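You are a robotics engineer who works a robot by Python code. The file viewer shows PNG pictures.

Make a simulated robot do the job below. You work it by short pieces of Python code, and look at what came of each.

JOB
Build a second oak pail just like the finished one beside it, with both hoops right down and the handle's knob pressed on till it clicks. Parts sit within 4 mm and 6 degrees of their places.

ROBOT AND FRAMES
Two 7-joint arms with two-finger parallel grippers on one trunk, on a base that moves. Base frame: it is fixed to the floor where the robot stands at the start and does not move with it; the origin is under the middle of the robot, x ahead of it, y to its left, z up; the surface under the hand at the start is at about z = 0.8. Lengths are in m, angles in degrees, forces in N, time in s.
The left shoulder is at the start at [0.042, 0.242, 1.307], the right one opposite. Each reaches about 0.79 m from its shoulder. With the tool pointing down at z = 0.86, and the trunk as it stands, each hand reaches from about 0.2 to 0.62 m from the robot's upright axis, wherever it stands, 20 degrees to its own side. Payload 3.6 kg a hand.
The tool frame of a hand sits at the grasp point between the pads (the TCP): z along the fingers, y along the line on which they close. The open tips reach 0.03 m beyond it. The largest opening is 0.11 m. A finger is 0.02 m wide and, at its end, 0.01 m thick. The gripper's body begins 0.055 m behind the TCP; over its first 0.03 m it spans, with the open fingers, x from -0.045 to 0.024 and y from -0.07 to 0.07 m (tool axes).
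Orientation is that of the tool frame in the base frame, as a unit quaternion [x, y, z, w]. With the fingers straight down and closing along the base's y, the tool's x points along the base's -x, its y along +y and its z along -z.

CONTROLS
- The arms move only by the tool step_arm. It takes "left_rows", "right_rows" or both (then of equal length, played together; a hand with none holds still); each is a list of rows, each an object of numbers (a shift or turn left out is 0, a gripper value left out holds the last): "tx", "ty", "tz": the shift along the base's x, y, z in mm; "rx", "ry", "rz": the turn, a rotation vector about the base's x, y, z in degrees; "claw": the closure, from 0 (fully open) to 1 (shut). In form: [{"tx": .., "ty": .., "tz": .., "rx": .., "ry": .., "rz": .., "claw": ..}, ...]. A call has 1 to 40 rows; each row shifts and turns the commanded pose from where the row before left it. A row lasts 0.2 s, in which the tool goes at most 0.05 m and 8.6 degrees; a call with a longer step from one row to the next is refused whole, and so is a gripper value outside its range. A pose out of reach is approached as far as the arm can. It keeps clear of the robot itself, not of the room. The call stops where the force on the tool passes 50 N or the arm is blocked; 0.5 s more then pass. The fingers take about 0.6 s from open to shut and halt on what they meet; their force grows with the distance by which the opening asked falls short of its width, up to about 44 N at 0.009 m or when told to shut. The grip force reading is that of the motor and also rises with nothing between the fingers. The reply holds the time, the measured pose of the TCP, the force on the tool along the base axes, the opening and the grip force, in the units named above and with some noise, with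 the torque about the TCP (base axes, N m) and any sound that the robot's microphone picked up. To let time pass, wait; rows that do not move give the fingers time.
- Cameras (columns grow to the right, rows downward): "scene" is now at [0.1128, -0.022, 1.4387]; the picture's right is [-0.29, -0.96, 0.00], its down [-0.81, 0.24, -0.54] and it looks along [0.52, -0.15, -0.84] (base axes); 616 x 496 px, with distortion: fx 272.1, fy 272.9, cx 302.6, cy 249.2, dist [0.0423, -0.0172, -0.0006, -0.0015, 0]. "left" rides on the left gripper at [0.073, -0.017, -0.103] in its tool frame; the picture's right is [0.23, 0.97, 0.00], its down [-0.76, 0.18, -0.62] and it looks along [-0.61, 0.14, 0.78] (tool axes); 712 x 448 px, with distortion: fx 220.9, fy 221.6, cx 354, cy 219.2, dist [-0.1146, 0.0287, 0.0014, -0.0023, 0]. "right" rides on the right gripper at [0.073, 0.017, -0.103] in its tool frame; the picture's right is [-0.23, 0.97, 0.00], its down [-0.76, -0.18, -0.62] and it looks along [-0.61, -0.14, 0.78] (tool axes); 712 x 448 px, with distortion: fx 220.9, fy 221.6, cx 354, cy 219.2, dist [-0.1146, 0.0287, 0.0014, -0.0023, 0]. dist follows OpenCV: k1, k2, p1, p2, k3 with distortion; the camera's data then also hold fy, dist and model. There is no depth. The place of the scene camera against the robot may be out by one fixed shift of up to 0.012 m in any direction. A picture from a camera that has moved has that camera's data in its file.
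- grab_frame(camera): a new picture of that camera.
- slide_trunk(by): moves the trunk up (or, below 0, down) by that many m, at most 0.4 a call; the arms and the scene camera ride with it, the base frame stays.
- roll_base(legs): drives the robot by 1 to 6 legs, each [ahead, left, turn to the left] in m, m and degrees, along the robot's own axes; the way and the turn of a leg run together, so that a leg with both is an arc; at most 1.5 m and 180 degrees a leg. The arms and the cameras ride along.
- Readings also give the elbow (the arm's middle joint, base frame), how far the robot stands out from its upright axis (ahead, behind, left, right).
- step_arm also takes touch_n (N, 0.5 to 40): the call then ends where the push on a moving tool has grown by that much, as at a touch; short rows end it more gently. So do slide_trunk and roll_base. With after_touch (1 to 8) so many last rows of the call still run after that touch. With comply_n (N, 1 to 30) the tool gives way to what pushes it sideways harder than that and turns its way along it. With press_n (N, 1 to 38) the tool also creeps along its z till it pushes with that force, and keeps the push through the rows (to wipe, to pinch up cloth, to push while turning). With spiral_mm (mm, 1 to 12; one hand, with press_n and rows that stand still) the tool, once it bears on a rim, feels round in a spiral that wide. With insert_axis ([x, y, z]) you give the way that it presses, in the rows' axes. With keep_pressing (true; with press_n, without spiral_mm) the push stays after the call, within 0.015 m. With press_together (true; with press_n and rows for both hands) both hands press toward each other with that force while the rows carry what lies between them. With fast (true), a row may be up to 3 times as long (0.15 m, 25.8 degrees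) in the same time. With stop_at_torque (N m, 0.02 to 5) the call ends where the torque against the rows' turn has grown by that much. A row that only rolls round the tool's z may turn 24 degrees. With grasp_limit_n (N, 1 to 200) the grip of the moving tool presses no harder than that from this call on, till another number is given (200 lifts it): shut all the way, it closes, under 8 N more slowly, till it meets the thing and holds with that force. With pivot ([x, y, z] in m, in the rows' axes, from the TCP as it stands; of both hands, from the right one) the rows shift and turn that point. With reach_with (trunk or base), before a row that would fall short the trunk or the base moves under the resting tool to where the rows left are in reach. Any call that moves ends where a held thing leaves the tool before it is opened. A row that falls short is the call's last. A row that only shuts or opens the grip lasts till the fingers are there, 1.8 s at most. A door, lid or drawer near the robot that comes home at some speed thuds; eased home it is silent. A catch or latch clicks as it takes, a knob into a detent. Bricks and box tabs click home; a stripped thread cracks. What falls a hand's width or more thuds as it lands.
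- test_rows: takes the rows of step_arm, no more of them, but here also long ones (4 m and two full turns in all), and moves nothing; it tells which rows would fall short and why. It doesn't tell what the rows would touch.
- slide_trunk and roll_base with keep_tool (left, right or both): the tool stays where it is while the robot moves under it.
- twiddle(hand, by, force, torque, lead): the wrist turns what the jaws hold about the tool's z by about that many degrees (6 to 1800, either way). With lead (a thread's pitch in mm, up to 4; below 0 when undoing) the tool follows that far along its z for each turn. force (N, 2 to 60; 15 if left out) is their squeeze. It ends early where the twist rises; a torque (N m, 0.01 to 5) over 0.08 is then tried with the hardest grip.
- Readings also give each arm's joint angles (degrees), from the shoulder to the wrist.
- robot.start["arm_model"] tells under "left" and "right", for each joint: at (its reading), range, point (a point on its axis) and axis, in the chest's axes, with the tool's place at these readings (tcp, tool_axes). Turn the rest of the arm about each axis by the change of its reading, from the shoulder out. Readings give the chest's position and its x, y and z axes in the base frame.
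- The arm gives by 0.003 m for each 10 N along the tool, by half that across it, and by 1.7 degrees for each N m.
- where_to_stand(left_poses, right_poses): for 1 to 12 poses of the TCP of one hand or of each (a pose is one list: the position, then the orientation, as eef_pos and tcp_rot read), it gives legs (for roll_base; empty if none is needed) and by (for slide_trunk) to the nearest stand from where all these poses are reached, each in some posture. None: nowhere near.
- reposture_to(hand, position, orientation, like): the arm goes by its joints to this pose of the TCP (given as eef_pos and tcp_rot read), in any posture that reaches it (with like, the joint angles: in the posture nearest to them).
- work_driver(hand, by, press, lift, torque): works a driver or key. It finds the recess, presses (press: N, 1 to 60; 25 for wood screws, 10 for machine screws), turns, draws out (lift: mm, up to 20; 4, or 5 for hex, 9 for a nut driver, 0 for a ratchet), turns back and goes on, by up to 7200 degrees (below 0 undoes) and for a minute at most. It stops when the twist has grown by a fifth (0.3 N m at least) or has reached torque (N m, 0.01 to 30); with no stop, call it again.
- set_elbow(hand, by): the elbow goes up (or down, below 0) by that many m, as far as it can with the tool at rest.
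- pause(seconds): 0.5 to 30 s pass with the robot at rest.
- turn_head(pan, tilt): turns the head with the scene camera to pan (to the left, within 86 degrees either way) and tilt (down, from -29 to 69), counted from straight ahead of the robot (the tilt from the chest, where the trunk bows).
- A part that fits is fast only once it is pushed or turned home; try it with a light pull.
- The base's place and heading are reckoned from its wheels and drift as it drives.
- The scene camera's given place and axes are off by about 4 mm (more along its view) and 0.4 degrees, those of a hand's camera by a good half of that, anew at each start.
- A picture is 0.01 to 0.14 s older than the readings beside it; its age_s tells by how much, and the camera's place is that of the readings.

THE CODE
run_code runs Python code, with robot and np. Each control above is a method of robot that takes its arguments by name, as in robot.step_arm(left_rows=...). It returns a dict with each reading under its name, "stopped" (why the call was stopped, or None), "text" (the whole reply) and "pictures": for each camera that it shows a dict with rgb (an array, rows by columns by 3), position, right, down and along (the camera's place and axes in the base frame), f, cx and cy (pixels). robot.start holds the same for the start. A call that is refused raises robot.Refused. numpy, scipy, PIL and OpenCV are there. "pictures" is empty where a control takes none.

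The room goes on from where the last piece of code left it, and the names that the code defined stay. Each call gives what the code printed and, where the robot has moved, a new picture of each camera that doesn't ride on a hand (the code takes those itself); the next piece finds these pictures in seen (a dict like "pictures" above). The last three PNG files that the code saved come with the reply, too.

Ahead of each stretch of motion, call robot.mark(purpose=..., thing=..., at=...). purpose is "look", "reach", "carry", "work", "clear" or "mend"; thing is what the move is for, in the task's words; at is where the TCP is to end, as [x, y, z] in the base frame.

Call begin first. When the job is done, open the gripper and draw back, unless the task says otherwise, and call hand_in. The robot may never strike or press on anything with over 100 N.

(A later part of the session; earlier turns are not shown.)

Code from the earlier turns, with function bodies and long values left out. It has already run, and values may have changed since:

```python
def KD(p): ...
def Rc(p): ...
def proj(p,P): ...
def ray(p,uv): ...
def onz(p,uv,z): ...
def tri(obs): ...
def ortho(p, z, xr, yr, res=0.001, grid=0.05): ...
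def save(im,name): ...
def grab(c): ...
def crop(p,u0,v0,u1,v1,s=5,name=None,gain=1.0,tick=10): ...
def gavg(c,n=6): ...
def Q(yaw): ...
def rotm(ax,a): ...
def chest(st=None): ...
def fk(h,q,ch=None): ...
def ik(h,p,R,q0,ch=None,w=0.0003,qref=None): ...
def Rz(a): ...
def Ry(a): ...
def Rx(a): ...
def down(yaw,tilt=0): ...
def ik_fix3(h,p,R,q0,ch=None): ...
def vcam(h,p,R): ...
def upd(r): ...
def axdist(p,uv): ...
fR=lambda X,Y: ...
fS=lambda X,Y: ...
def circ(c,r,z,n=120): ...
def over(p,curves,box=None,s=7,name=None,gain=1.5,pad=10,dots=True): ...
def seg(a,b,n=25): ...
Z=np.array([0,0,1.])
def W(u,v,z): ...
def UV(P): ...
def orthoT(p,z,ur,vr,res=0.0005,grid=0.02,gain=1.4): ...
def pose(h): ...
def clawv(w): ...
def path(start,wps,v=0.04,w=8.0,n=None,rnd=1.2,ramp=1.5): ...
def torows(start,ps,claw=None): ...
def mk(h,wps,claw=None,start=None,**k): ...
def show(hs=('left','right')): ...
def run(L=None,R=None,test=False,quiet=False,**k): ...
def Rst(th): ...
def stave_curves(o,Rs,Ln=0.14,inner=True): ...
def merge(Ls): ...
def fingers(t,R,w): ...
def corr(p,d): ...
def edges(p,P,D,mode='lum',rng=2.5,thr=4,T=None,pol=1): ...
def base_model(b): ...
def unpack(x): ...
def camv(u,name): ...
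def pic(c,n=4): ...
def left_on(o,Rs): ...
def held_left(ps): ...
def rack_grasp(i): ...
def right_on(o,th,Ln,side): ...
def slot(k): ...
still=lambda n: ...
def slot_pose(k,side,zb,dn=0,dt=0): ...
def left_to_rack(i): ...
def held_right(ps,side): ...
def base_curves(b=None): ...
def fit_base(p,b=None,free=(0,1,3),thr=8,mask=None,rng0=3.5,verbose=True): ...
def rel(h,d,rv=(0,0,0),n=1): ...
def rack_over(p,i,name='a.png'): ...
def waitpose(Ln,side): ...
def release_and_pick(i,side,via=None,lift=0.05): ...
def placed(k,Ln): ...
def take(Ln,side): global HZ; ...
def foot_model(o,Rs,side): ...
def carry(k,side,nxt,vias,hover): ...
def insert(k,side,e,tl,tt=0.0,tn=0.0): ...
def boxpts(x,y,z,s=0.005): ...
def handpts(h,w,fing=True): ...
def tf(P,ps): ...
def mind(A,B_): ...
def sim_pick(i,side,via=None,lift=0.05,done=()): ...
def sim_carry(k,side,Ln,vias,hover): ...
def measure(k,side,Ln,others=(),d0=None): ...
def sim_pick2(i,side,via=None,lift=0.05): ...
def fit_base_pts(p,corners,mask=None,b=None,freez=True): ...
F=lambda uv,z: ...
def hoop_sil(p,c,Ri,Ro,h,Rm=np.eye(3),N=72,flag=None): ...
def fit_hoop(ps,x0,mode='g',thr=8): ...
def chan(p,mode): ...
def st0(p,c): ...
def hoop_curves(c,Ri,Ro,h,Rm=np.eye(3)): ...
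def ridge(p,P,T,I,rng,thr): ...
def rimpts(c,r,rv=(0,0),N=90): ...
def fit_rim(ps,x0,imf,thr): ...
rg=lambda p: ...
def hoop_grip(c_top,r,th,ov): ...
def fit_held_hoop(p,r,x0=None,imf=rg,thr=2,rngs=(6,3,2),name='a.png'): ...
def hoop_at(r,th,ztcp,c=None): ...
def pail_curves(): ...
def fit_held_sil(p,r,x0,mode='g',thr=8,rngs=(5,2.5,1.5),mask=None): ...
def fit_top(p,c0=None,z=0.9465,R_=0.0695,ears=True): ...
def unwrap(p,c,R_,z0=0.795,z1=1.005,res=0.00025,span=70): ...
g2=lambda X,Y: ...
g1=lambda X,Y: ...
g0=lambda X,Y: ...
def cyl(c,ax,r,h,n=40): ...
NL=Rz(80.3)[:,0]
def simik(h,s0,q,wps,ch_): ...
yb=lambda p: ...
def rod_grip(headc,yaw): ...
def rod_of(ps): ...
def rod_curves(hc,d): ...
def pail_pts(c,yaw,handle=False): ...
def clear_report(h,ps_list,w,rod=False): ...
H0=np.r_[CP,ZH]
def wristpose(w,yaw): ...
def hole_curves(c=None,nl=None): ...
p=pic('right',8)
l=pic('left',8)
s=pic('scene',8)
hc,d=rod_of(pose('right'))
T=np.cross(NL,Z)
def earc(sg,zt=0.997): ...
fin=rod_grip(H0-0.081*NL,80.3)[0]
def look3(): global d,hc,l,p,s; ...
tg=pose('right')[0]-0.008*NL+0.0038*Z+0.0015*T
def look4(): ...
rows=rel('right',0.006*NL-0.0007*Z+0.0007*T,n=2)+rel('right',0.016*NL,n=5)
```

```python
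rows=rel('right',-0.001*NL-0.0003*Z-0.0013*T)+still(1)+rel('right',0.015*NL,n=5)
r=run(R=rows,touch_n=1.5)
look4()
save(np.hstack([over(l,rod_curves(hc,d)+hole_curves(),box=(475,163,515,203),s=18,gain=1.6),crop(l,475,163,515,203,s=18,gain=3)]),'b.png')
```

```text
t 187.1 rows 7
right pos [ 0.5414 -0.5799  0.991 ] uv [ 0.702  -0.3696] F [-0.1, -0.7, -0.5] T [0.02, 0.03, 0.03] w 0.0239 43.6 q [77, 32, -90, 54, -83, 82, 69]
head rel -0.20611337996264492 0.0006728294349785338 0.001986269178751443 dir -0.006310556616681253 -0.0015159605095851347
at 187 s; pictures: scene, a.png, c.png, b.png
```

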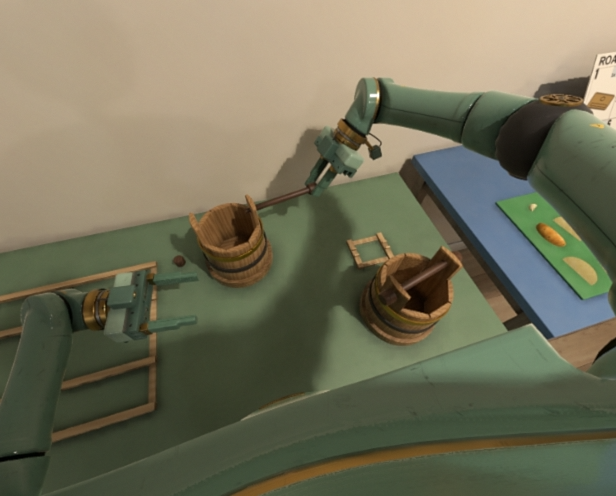

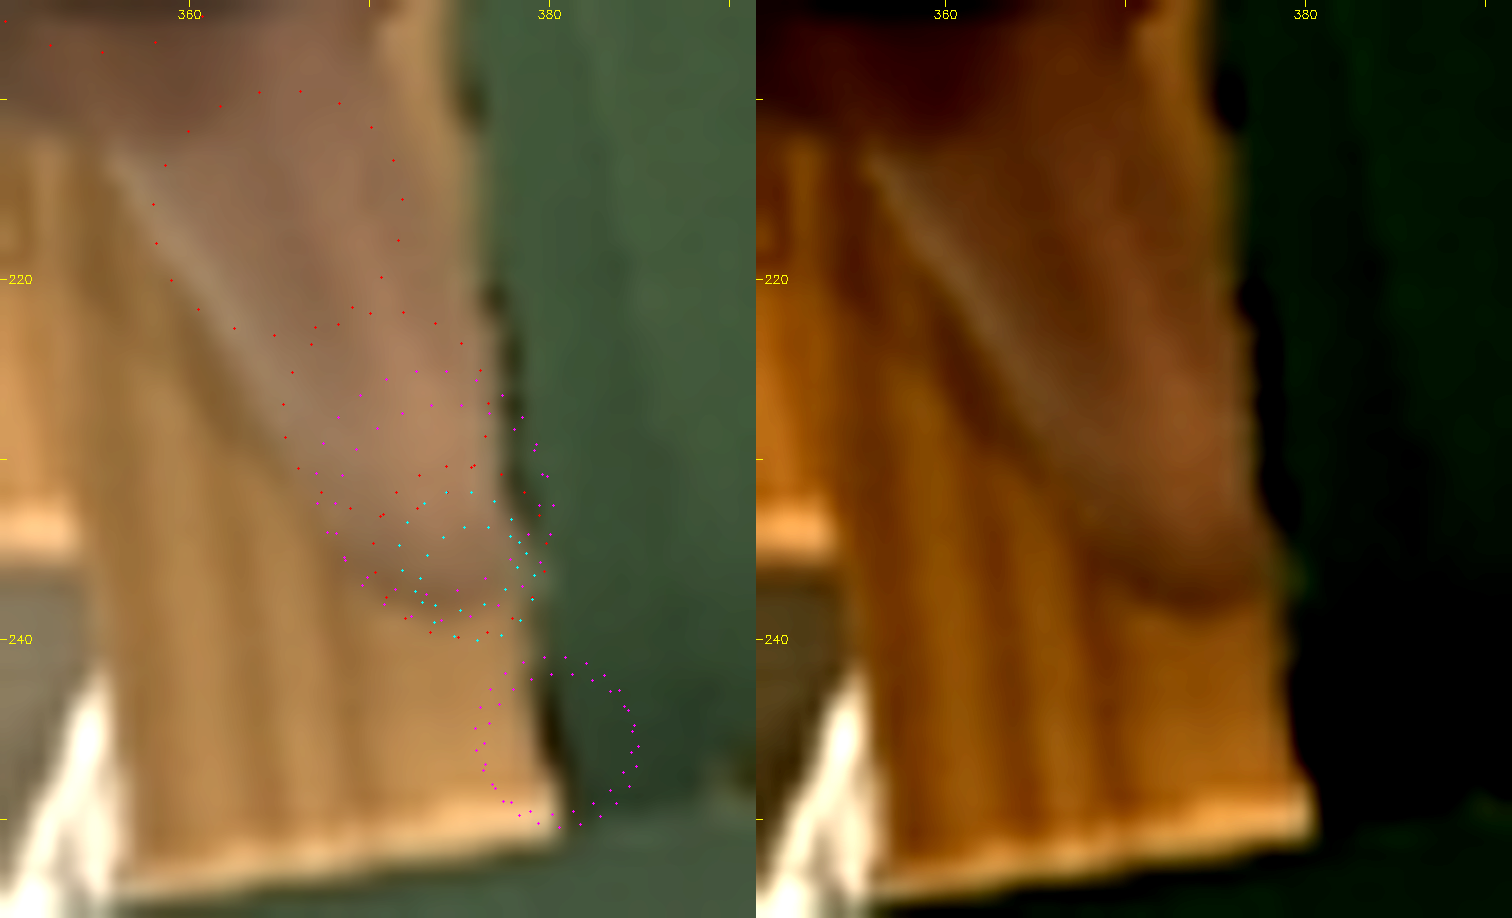

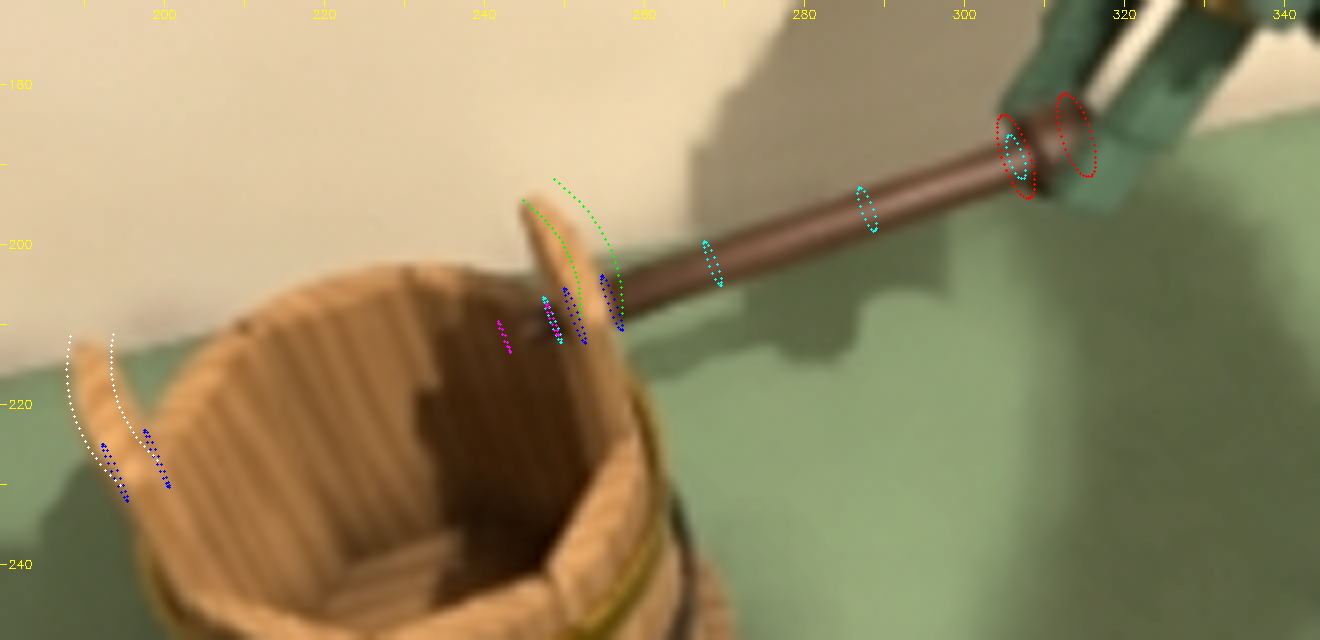

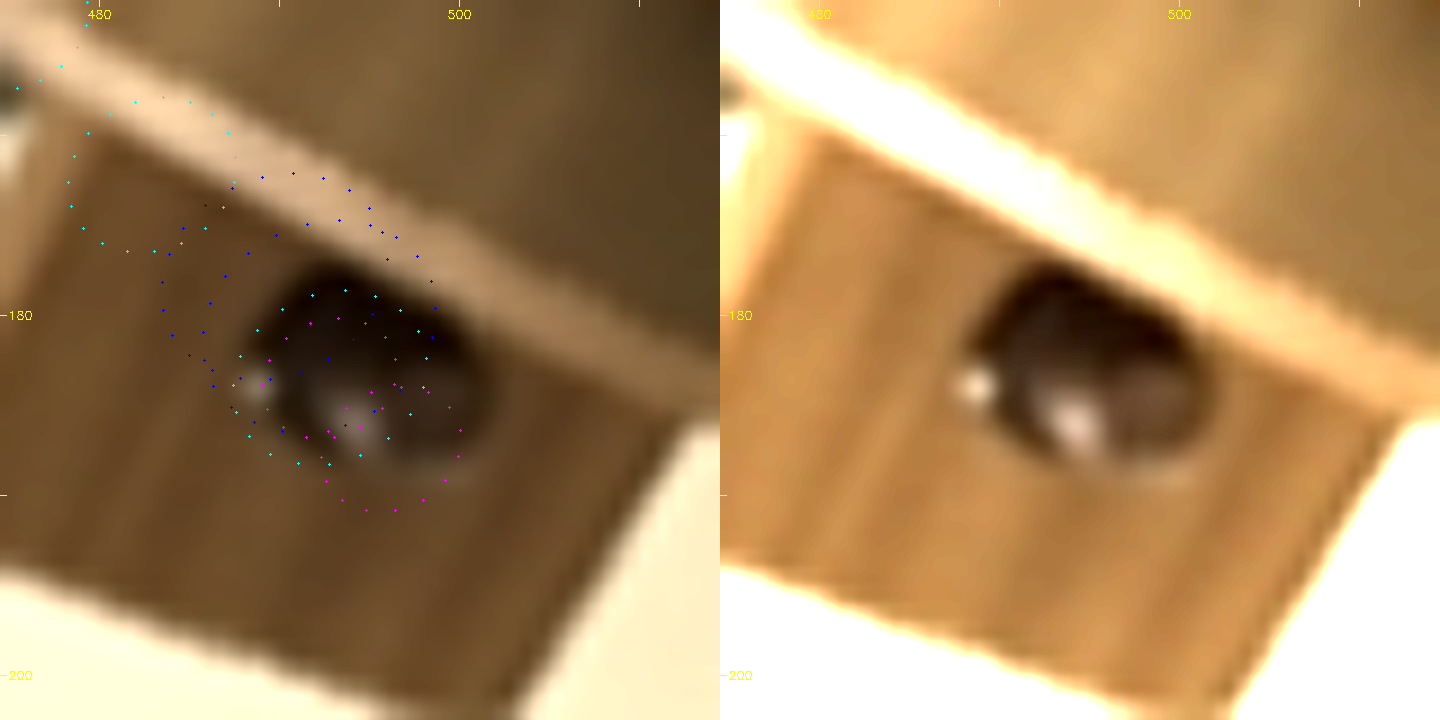

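```python
rows=rel('right',0.01*NL+0.0006*Z-0.0004*T,n=2)+rel('right',0.082*NL+0.0003*Z,n=12)
r=run(R=rows,touch_n=2.0)
look4()
save(np.hstack([over(l,rod_curves(hc,d)+hole_curves(),box=(480,165,565,255),s=9,gain=1.6),crop(l,480,165,565,255,s=9,gain=2.2)]),'b.png')
```

```text
t 191.1 rows 14
right pos [ 0.5559 -0.4886  0.9922] uv [ 0.6857 -0.2786] F [-0.1, 0.3, -0.5] T [-0.05, -0.02, 0.02] w 0.0239 44.5 q [76, 26, -90, 62, -85, 74, 85]
head rel -0.11367243487571642 -0.00032879092995954224 0.0031883635099101415 dir -0.0027578844460030465 -0.0013766676566708766
at 191 s; pictures: scene, a.png, c.png, b.png
```

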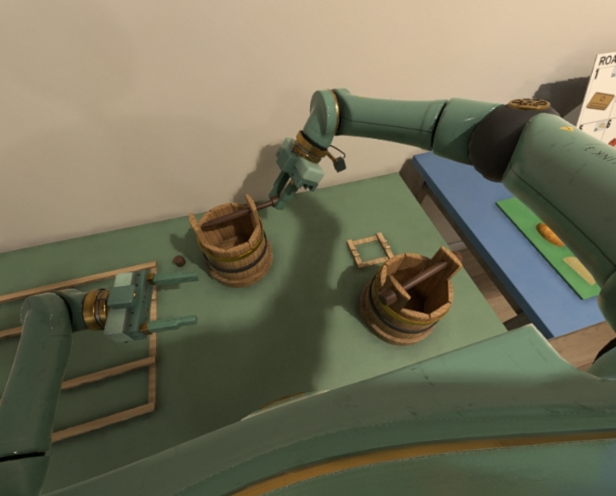

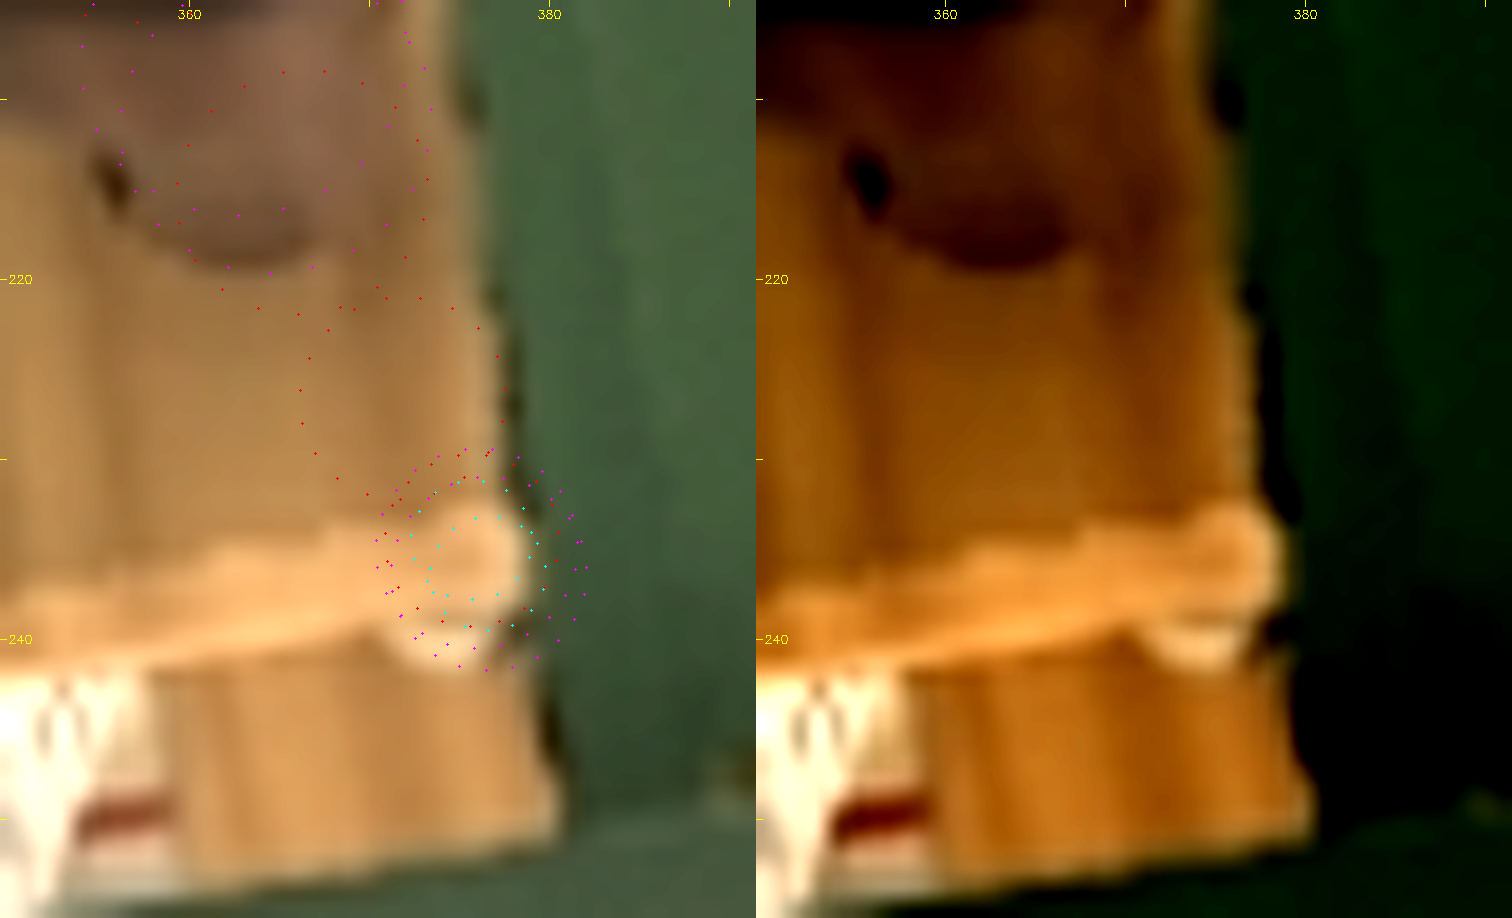

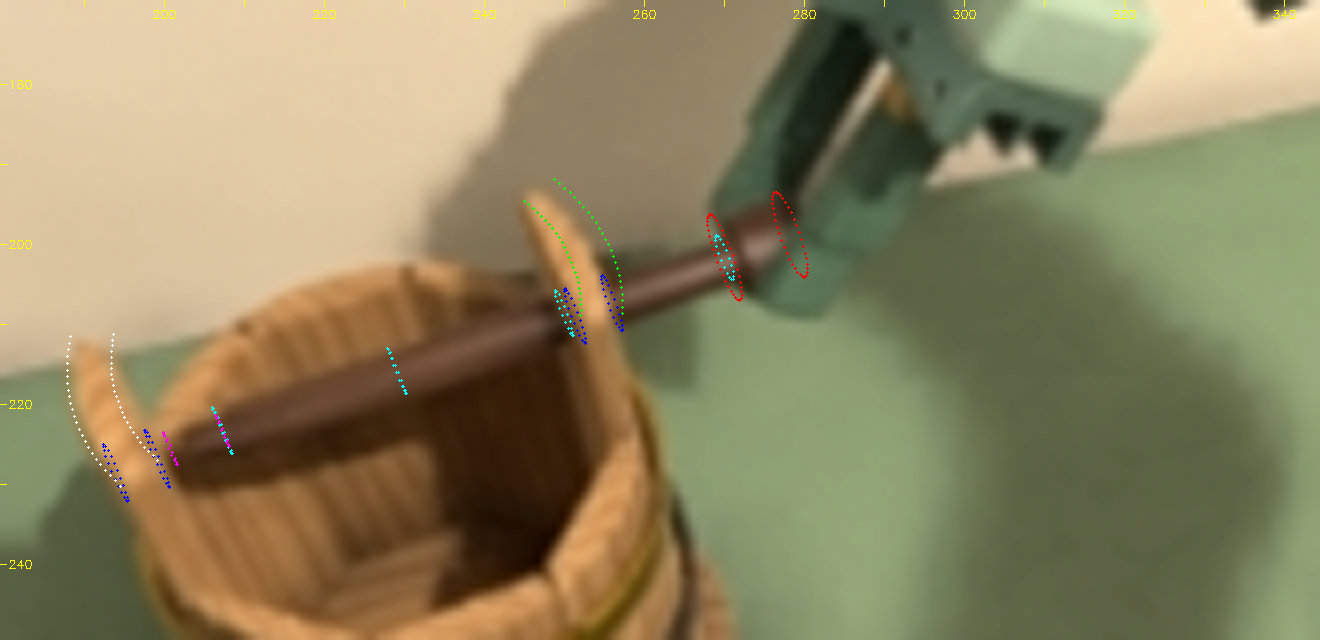

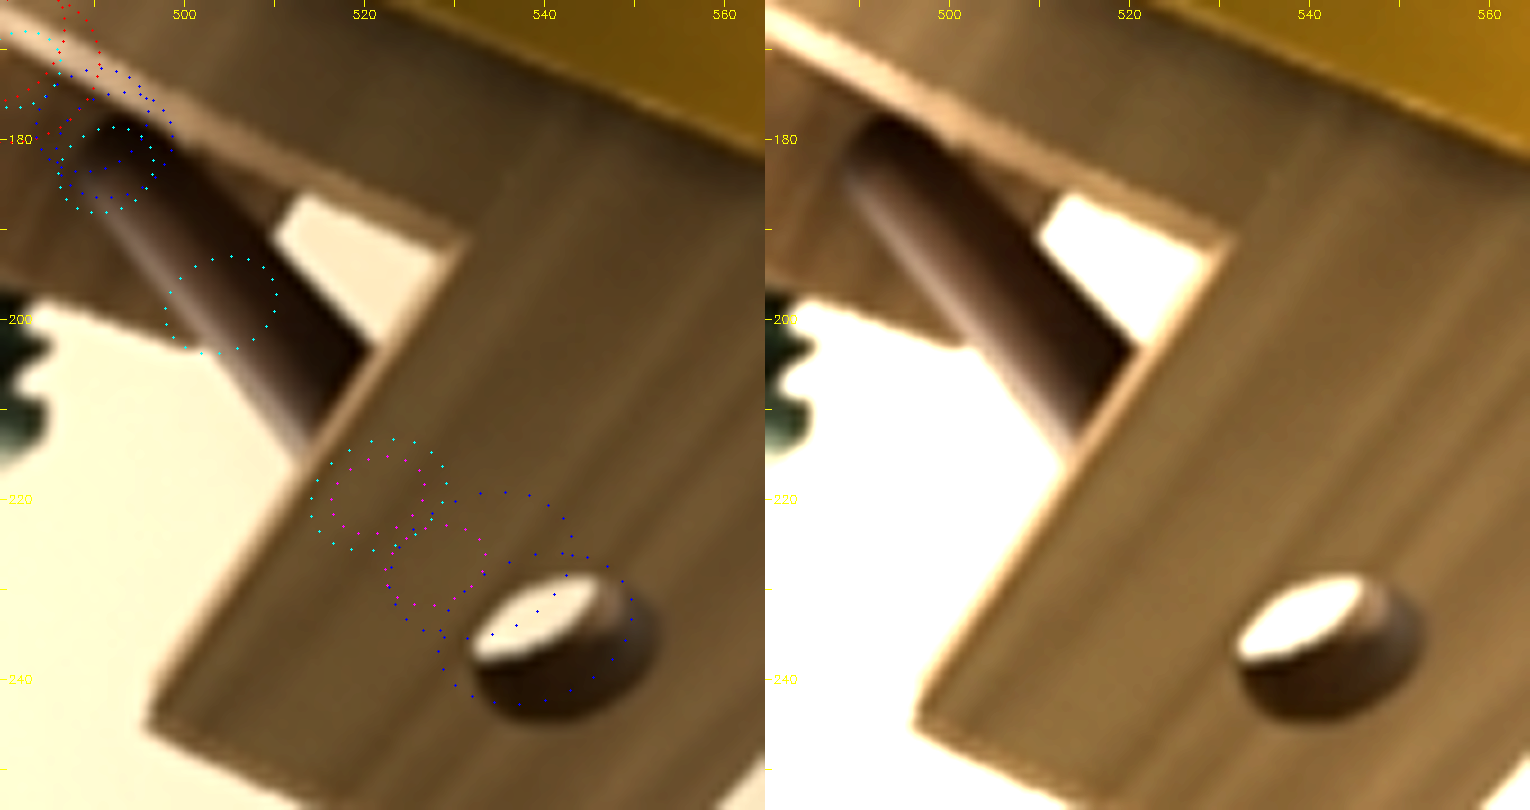

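```python
from scipy.ndimage import map_coordinates, gaussian_filter
def edgepts(p,a,b,n=10,w=3.0):
    a=np.array(a,float);b=np.array(b,float); t=(b-a)/np.linalg.norm(b-a); nn=np.array([-t[1],t[0]]); im=p['rgb'].astype(float); out=[]
    ss=np.arange(-w,w+.01,0.1)
    for k in np.linspace(0,1,n):
        c=a+k*(b-a); P=c+np.outer(ss,nn)
        prof=np.stack([map_coordinates(im[...,j],[P[:,1],P[:,0]],order=3) for j in range(3)],1)
        g=np.linalg.norm(np.gradient(prof,axis=0),axis=1); out.append(c+ss[np.argmax(g)]*nn)
    return np.array(out)
def plane(p,pts):
    v=ray(p,pts); n=np.linalg.svd(v)[2][-1]; return n*np.sign(n[2])
e1=edgepts(l,(511.5,193),(519.5,201)); e2=edgepts(l,(503.5,205),(511,214.5))
print(e1,e2)
o=np.array(l['position'])
# angle about the line of holes, for each edge point and the holes
def hp(uv,off):
    v=ray(l,uv)[0]; return o+(off-(o-H0)@NL)/(v@NL)*v
HR=hp((494.0,181.8),-0.0585); HL=hp((542.4,236.7),0.0695)
nn=np.cross(HR-o,HL-o); nn/=np.linalg.norm(nn); nn*=np.sign(nn[2]); print('normal T,z',nn@T,nn[2])
for e in (e1,e2):
    v=ray(l,e); ax=(HL-HR)/np.linalg.norm(HL-HR)
    res=[]
    for vv in v:
        A=np.c_[vv,-ax]; tt=np.linalg.lstsq(A,HR-o,rcond=None)[0]; res.append((round((tt[1]-0.0585)*1000,1),round(tt[0]*(vv@nn)*1000,2)))
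    print(res)
crop(s,183,200,263,240,s=16,name='a.png',gain=1.7)
```

```text
[[511.4293 193.0707]
 [512.2475 194.0303]
 [513.1364 194.9192]
 [514.096  195.7374]
 [514.9141 196.697 ]
 [515.803  197.5859]
 [516.7626 198.404 ]
 [517.5808 199.3636]
 [518.4697 200.2525]
 [519.4293 201.0707]] [[503.7355 204.8141]
 [504.6473 205.8077]
 [505.4806 206.8633]
 [506.314  207.9188]
 [507.0688 209.0363]
 [507.9021 210.0919]
 [508.7355 211.1474]
 [509.5688 212.203 ]
 [510.3236 213.3205]
 [511.157  214.3761]]
normal T,z -0.42568799400562374 0.9048682675594417
[(np.float64(-11.3), np.float64(-5.51)), (np.float64(-8.7), np.float64(-5.43)), (np.float64(-6.2), np.float64(-5.45)), (np.float64(-3.8), np.float64(-5.58)), (np.float64(-1.3), np.float64(-5.5)), (np.float64(1.0), np.float64(-5.53)), (np.float64(3.4), np.float64(-5.65)), (np.float64(5.7), np.float64(-5.58)), (np.float64(7.9), np.float64(-5.6)), (np.float64(10.1), np.float64(-5.72))]
[(np.float64(-0.9), np.float64(8.19)), (np.float64(1.7), np.float64(8.1)), (np.float64(4.3), np.float64(8.1)), (np.float64(6.8), np.float64(8.1)), (np.float64(9.3), np.float64(8.19)), (np.float64(11.7), np.float64(8.19)), (np.float64(14.1), np.float64(8.19)), (np.float64(16.5), np.float64(8.19)), (np.float64(18.8), np.float64(8.28)), (np.float64(21.1), np.float64(8.27))]
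at 191 s; pictures: a.png
```

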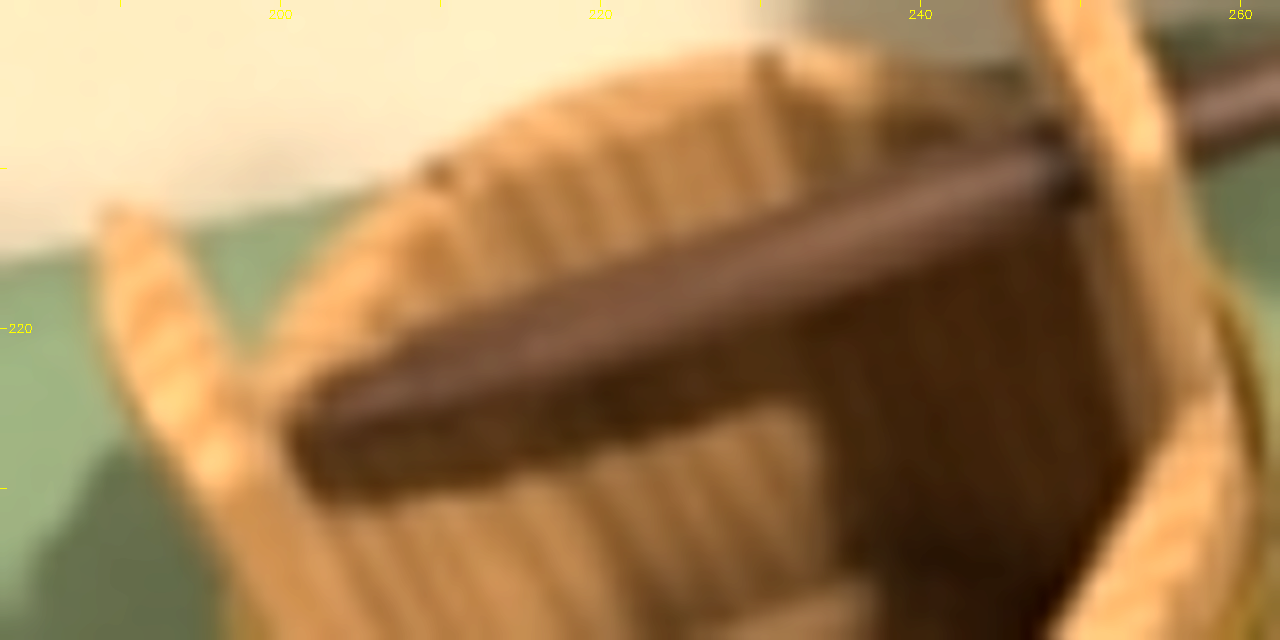

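```python
rows=rel('right',0.006*NL-0.0008*Z+0.0008*T,n=2)+rel('right',0.025*NL,n=8)
r=run(R=rows,touch_n=1.6)
look4()
save(np.hstack([over(l,rod_curves(hc,d)+hole_curves(),box=(490,175,575,265),s=9,gain=1.6),crop(l,490,175,575,265,s=9,gain=2.2)]),'b.png')
crop(p,315,150,415,260,s=8,name='a.png',gain=1.8)
```

```text
STOP: stopped in row 6 (right hand): the force on the tool changed by as much as was asked; the commanded pose now lies on the row's line, as far along as the tool got {'stopped in row 6 (right hand)': "the force on the tool changed by as much as was asked; the commanded pose now lies on the row's line, as far along as the tool got"}
t 192.9 rows 10
right pos [ 0.5602 -0.4758  0.9911] uv [ 0.6855 -0.2651] F [-0.8, -0.2, 0.4] T [0.0, 0.0, 0.04] w 0.0239 44.0 q [76, 25, -90, 62, -86, 73, 86]
head rel -0.10030226682927182 0.0017073254056909463 0.002116310705539526 dir -0.00445416394706813 0.0003282966131208353
at 193 s; pictures: scene, c.png, b.png, a.png
```

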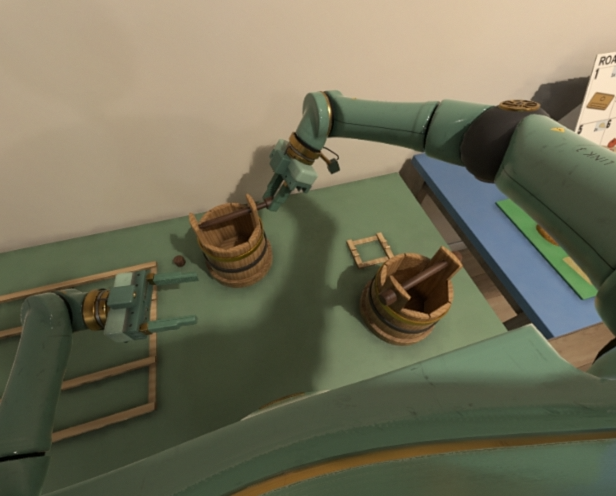

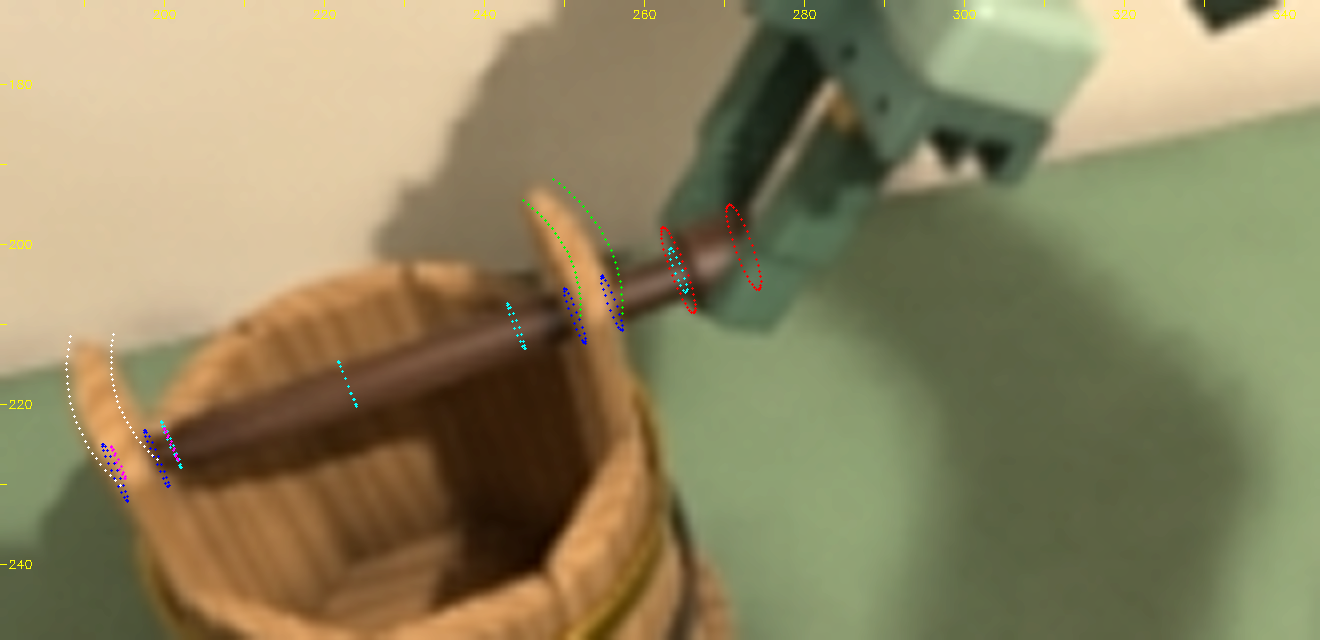

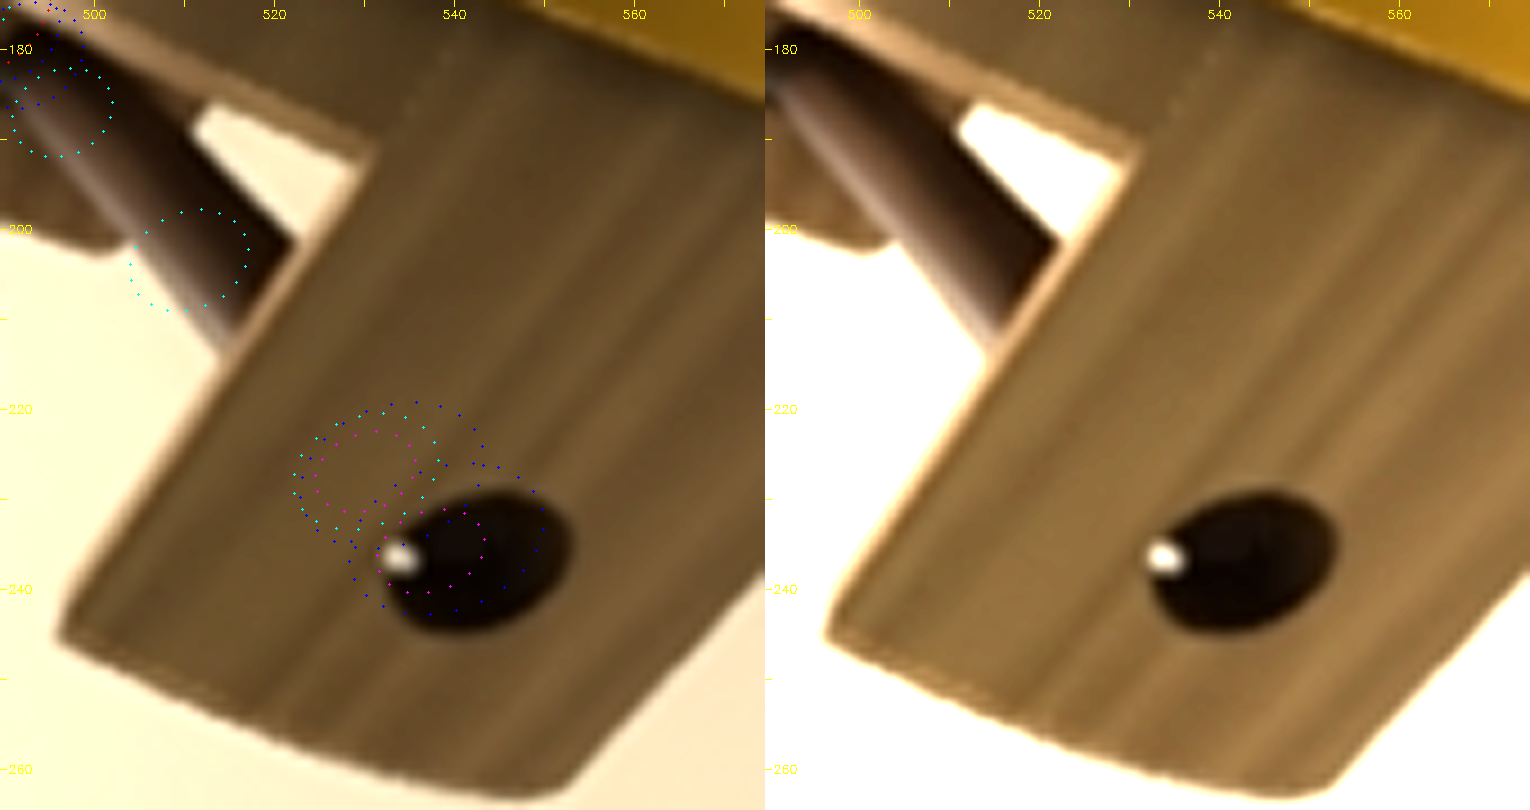

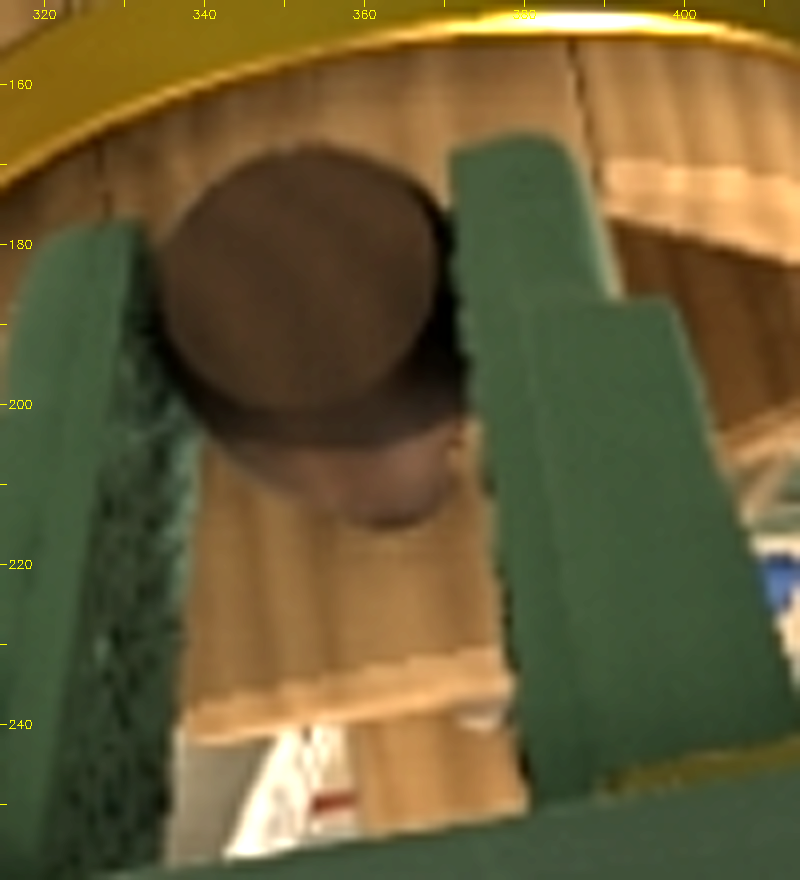

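```python
def rodoff():
    global o
    o=np.array(l['position'])
    e1=edgepts(l,(512.5,192),(520,199.5),w=3.5); e2=edgepts(l,(505,204.5),(511.5,212.5),w=3.5)
    HR=hp((494.0,181.8),-0.0585); HL=hp((542.4,236.7),0.0695)
    nn=np.cross(HR-o,HL-o); nn/=np.linalg.norm(nn); nn*=np.sign(nn[2]); ax=(HL-HR)/np.linalg.norm(HL-HR); m=[]
    for e in (e1,e2):
        res=[]
        for vv in ray(l,e):
            tt=np.linalg.lstsq(np.c_[vv,-ax],HR-o,rcond=None)[0]; res.append(tt[0]*(vv@nn)*1000)
        m.append(np.median(res))
    print('edges',m,'centre',np.mean(m))
rodoff()
crop(l,525,222,562,252,s=24,gain=6,name='a.png')
crop(p,360,225,390,252,s=24,gain=1.8,name='b.png')
```

```text
edges [np.float64(-7.561724839631914), np.float64(6.149492410362862)] centre -0.7061162146345259
at 193 s; pictures: a.png, b.png
```

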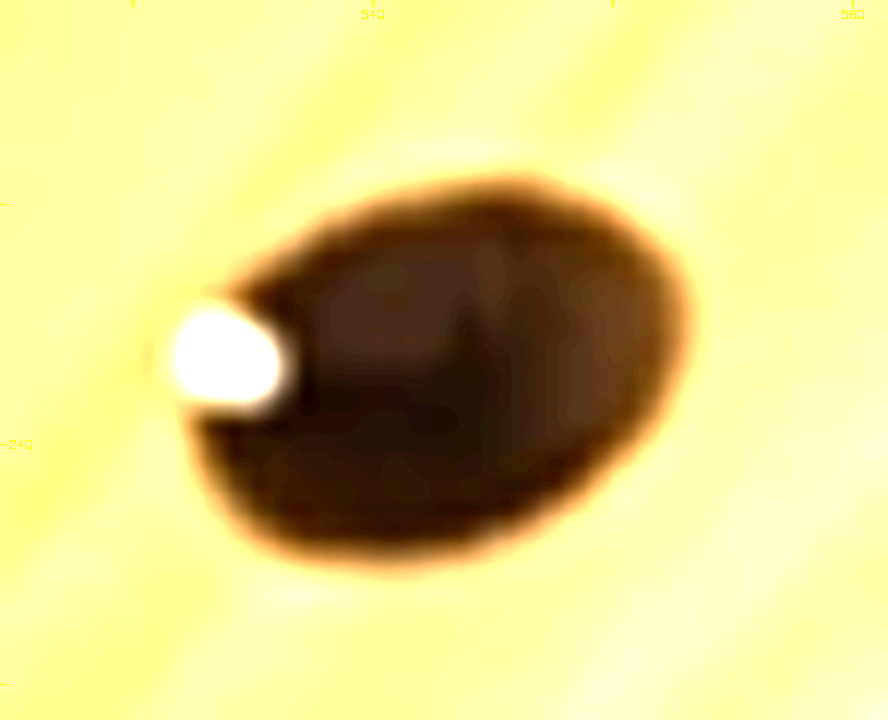

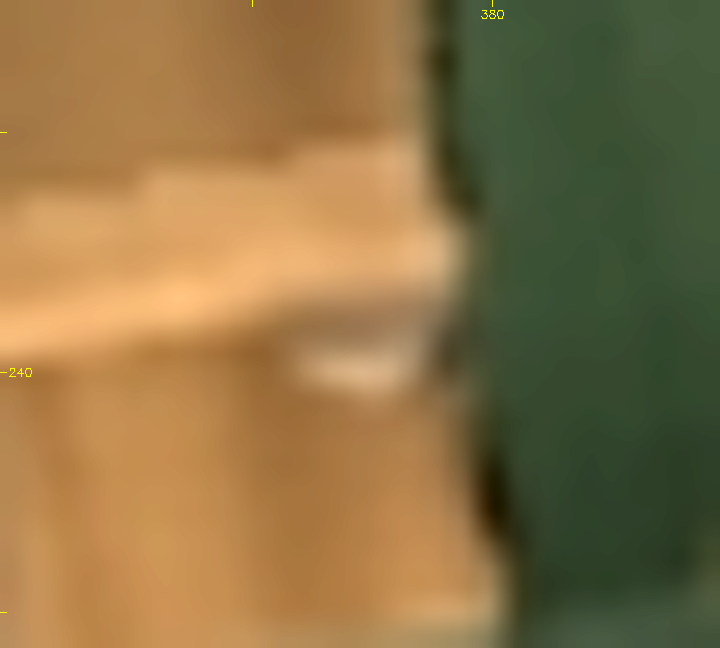

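```python
rows=rel('right',0.001*NL+0.0004*Z-0.0013*T)+rel('right',0.018*NL,n=6)
r=run(R=rows,touch_n=2.2)
look4(); rodoff()
save(np.hstack([over(l,rod_curves(hc,d)+hole_curves(),box=(490,175,575,265),s=9,gain=1.6),crop(l,490,175,575,265,s=9,gain=3)]),'b.png')
crop(p,315,150,415,260,s=8,name='a.png',gain=1.8)
```

```text
t 194.8 rows 7
right pos [ 0.5613 -0.4559  0.9928] uv [ 0.68   -0.2459] F [1.2, 1.2, -0.9] T [-0.01, -0.01, -0.01] w 0.0239 43.8 q [76, 23, -90, 63, -86, 72, 89]
head rel -0.08050142947688216 -0.0005613394316548746 0.0038163107055395606 dir -0.00445416394706813 0.0003282966131208353
edges [np.float64(-6.733703313122604), np.float64(7.088359517456551)] centre 0.1773281021669737
at 195 s; pictures: scene, c.png, b.png, a.png
```

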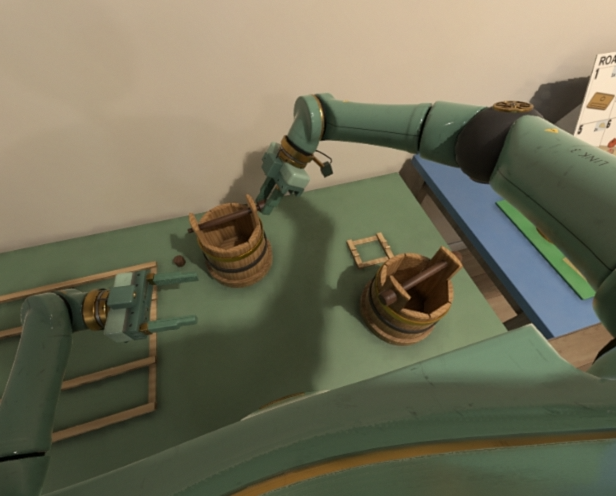

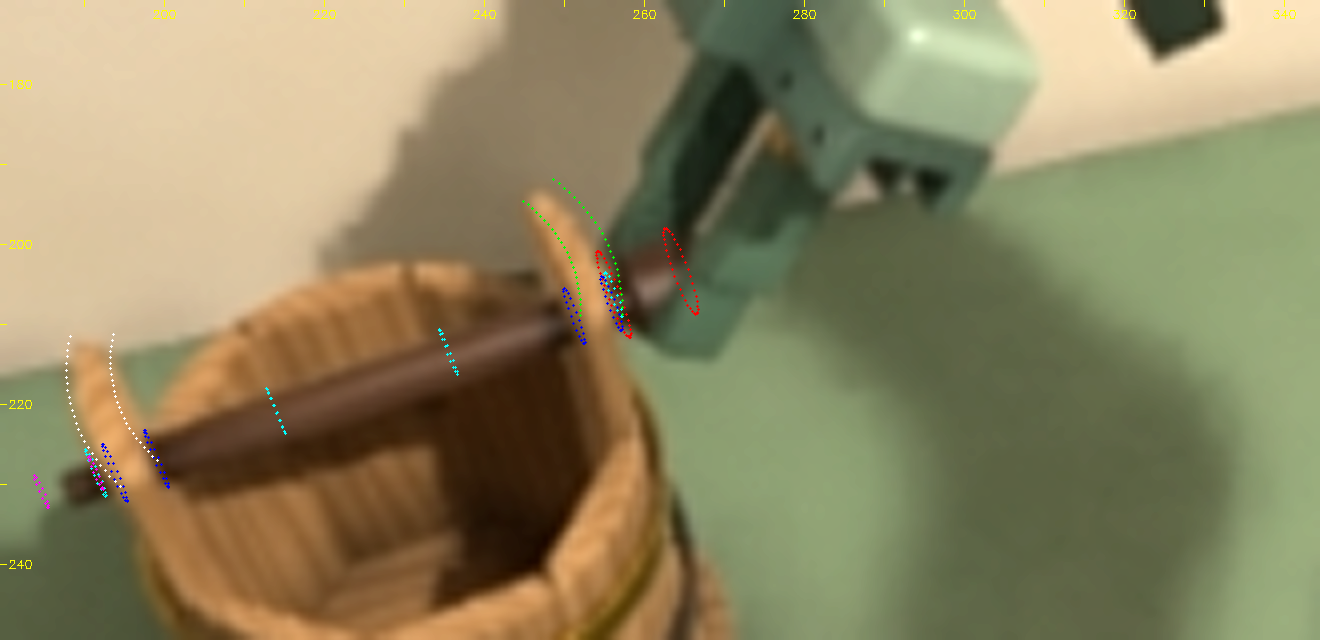

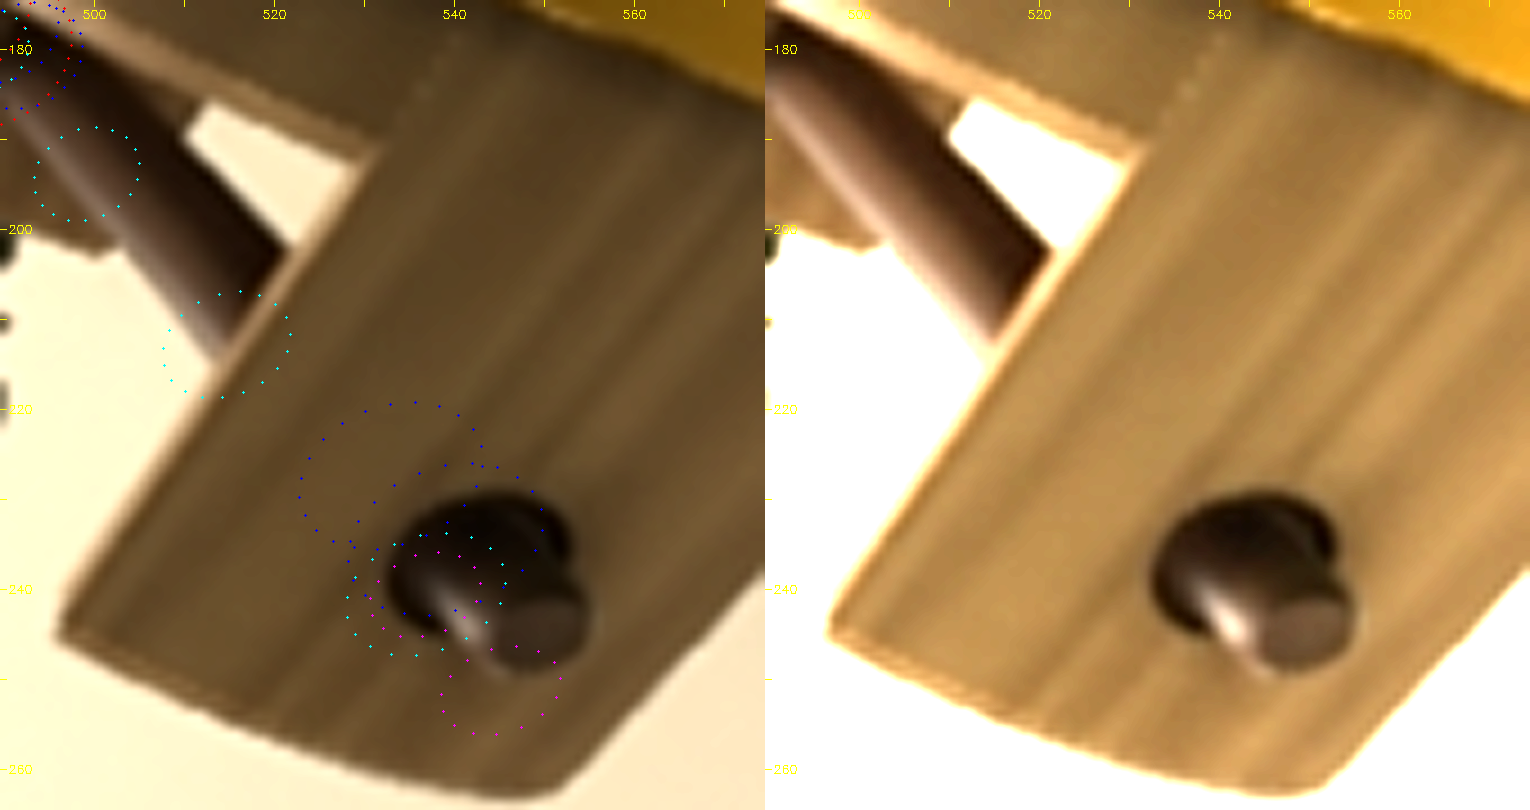

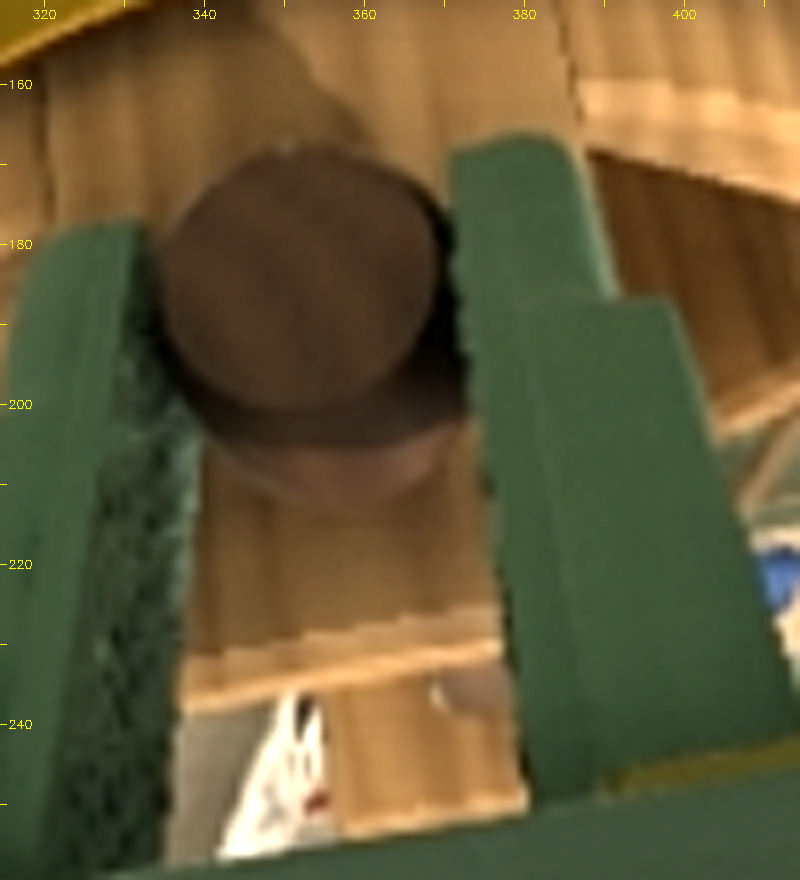

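```python
s=pic('scene',12)
save(np.hstack([crop(s,238,185,283,225,s=18,gain=2.0),crop(s,175,208,215,248,s=18,gain=2.0)]),'a.png')
crop(s,370,238,470,318,s=12,gain=2.2,name='b.png')
save(np.hstack([crop(l,300,80,375,130,s=12,gain=2.4),crop(s,167,248,192,273,s=24,gain=2.2)]),'c.png')
```

```text
at 195 s; pictures: a.png, b.png, c.png
```

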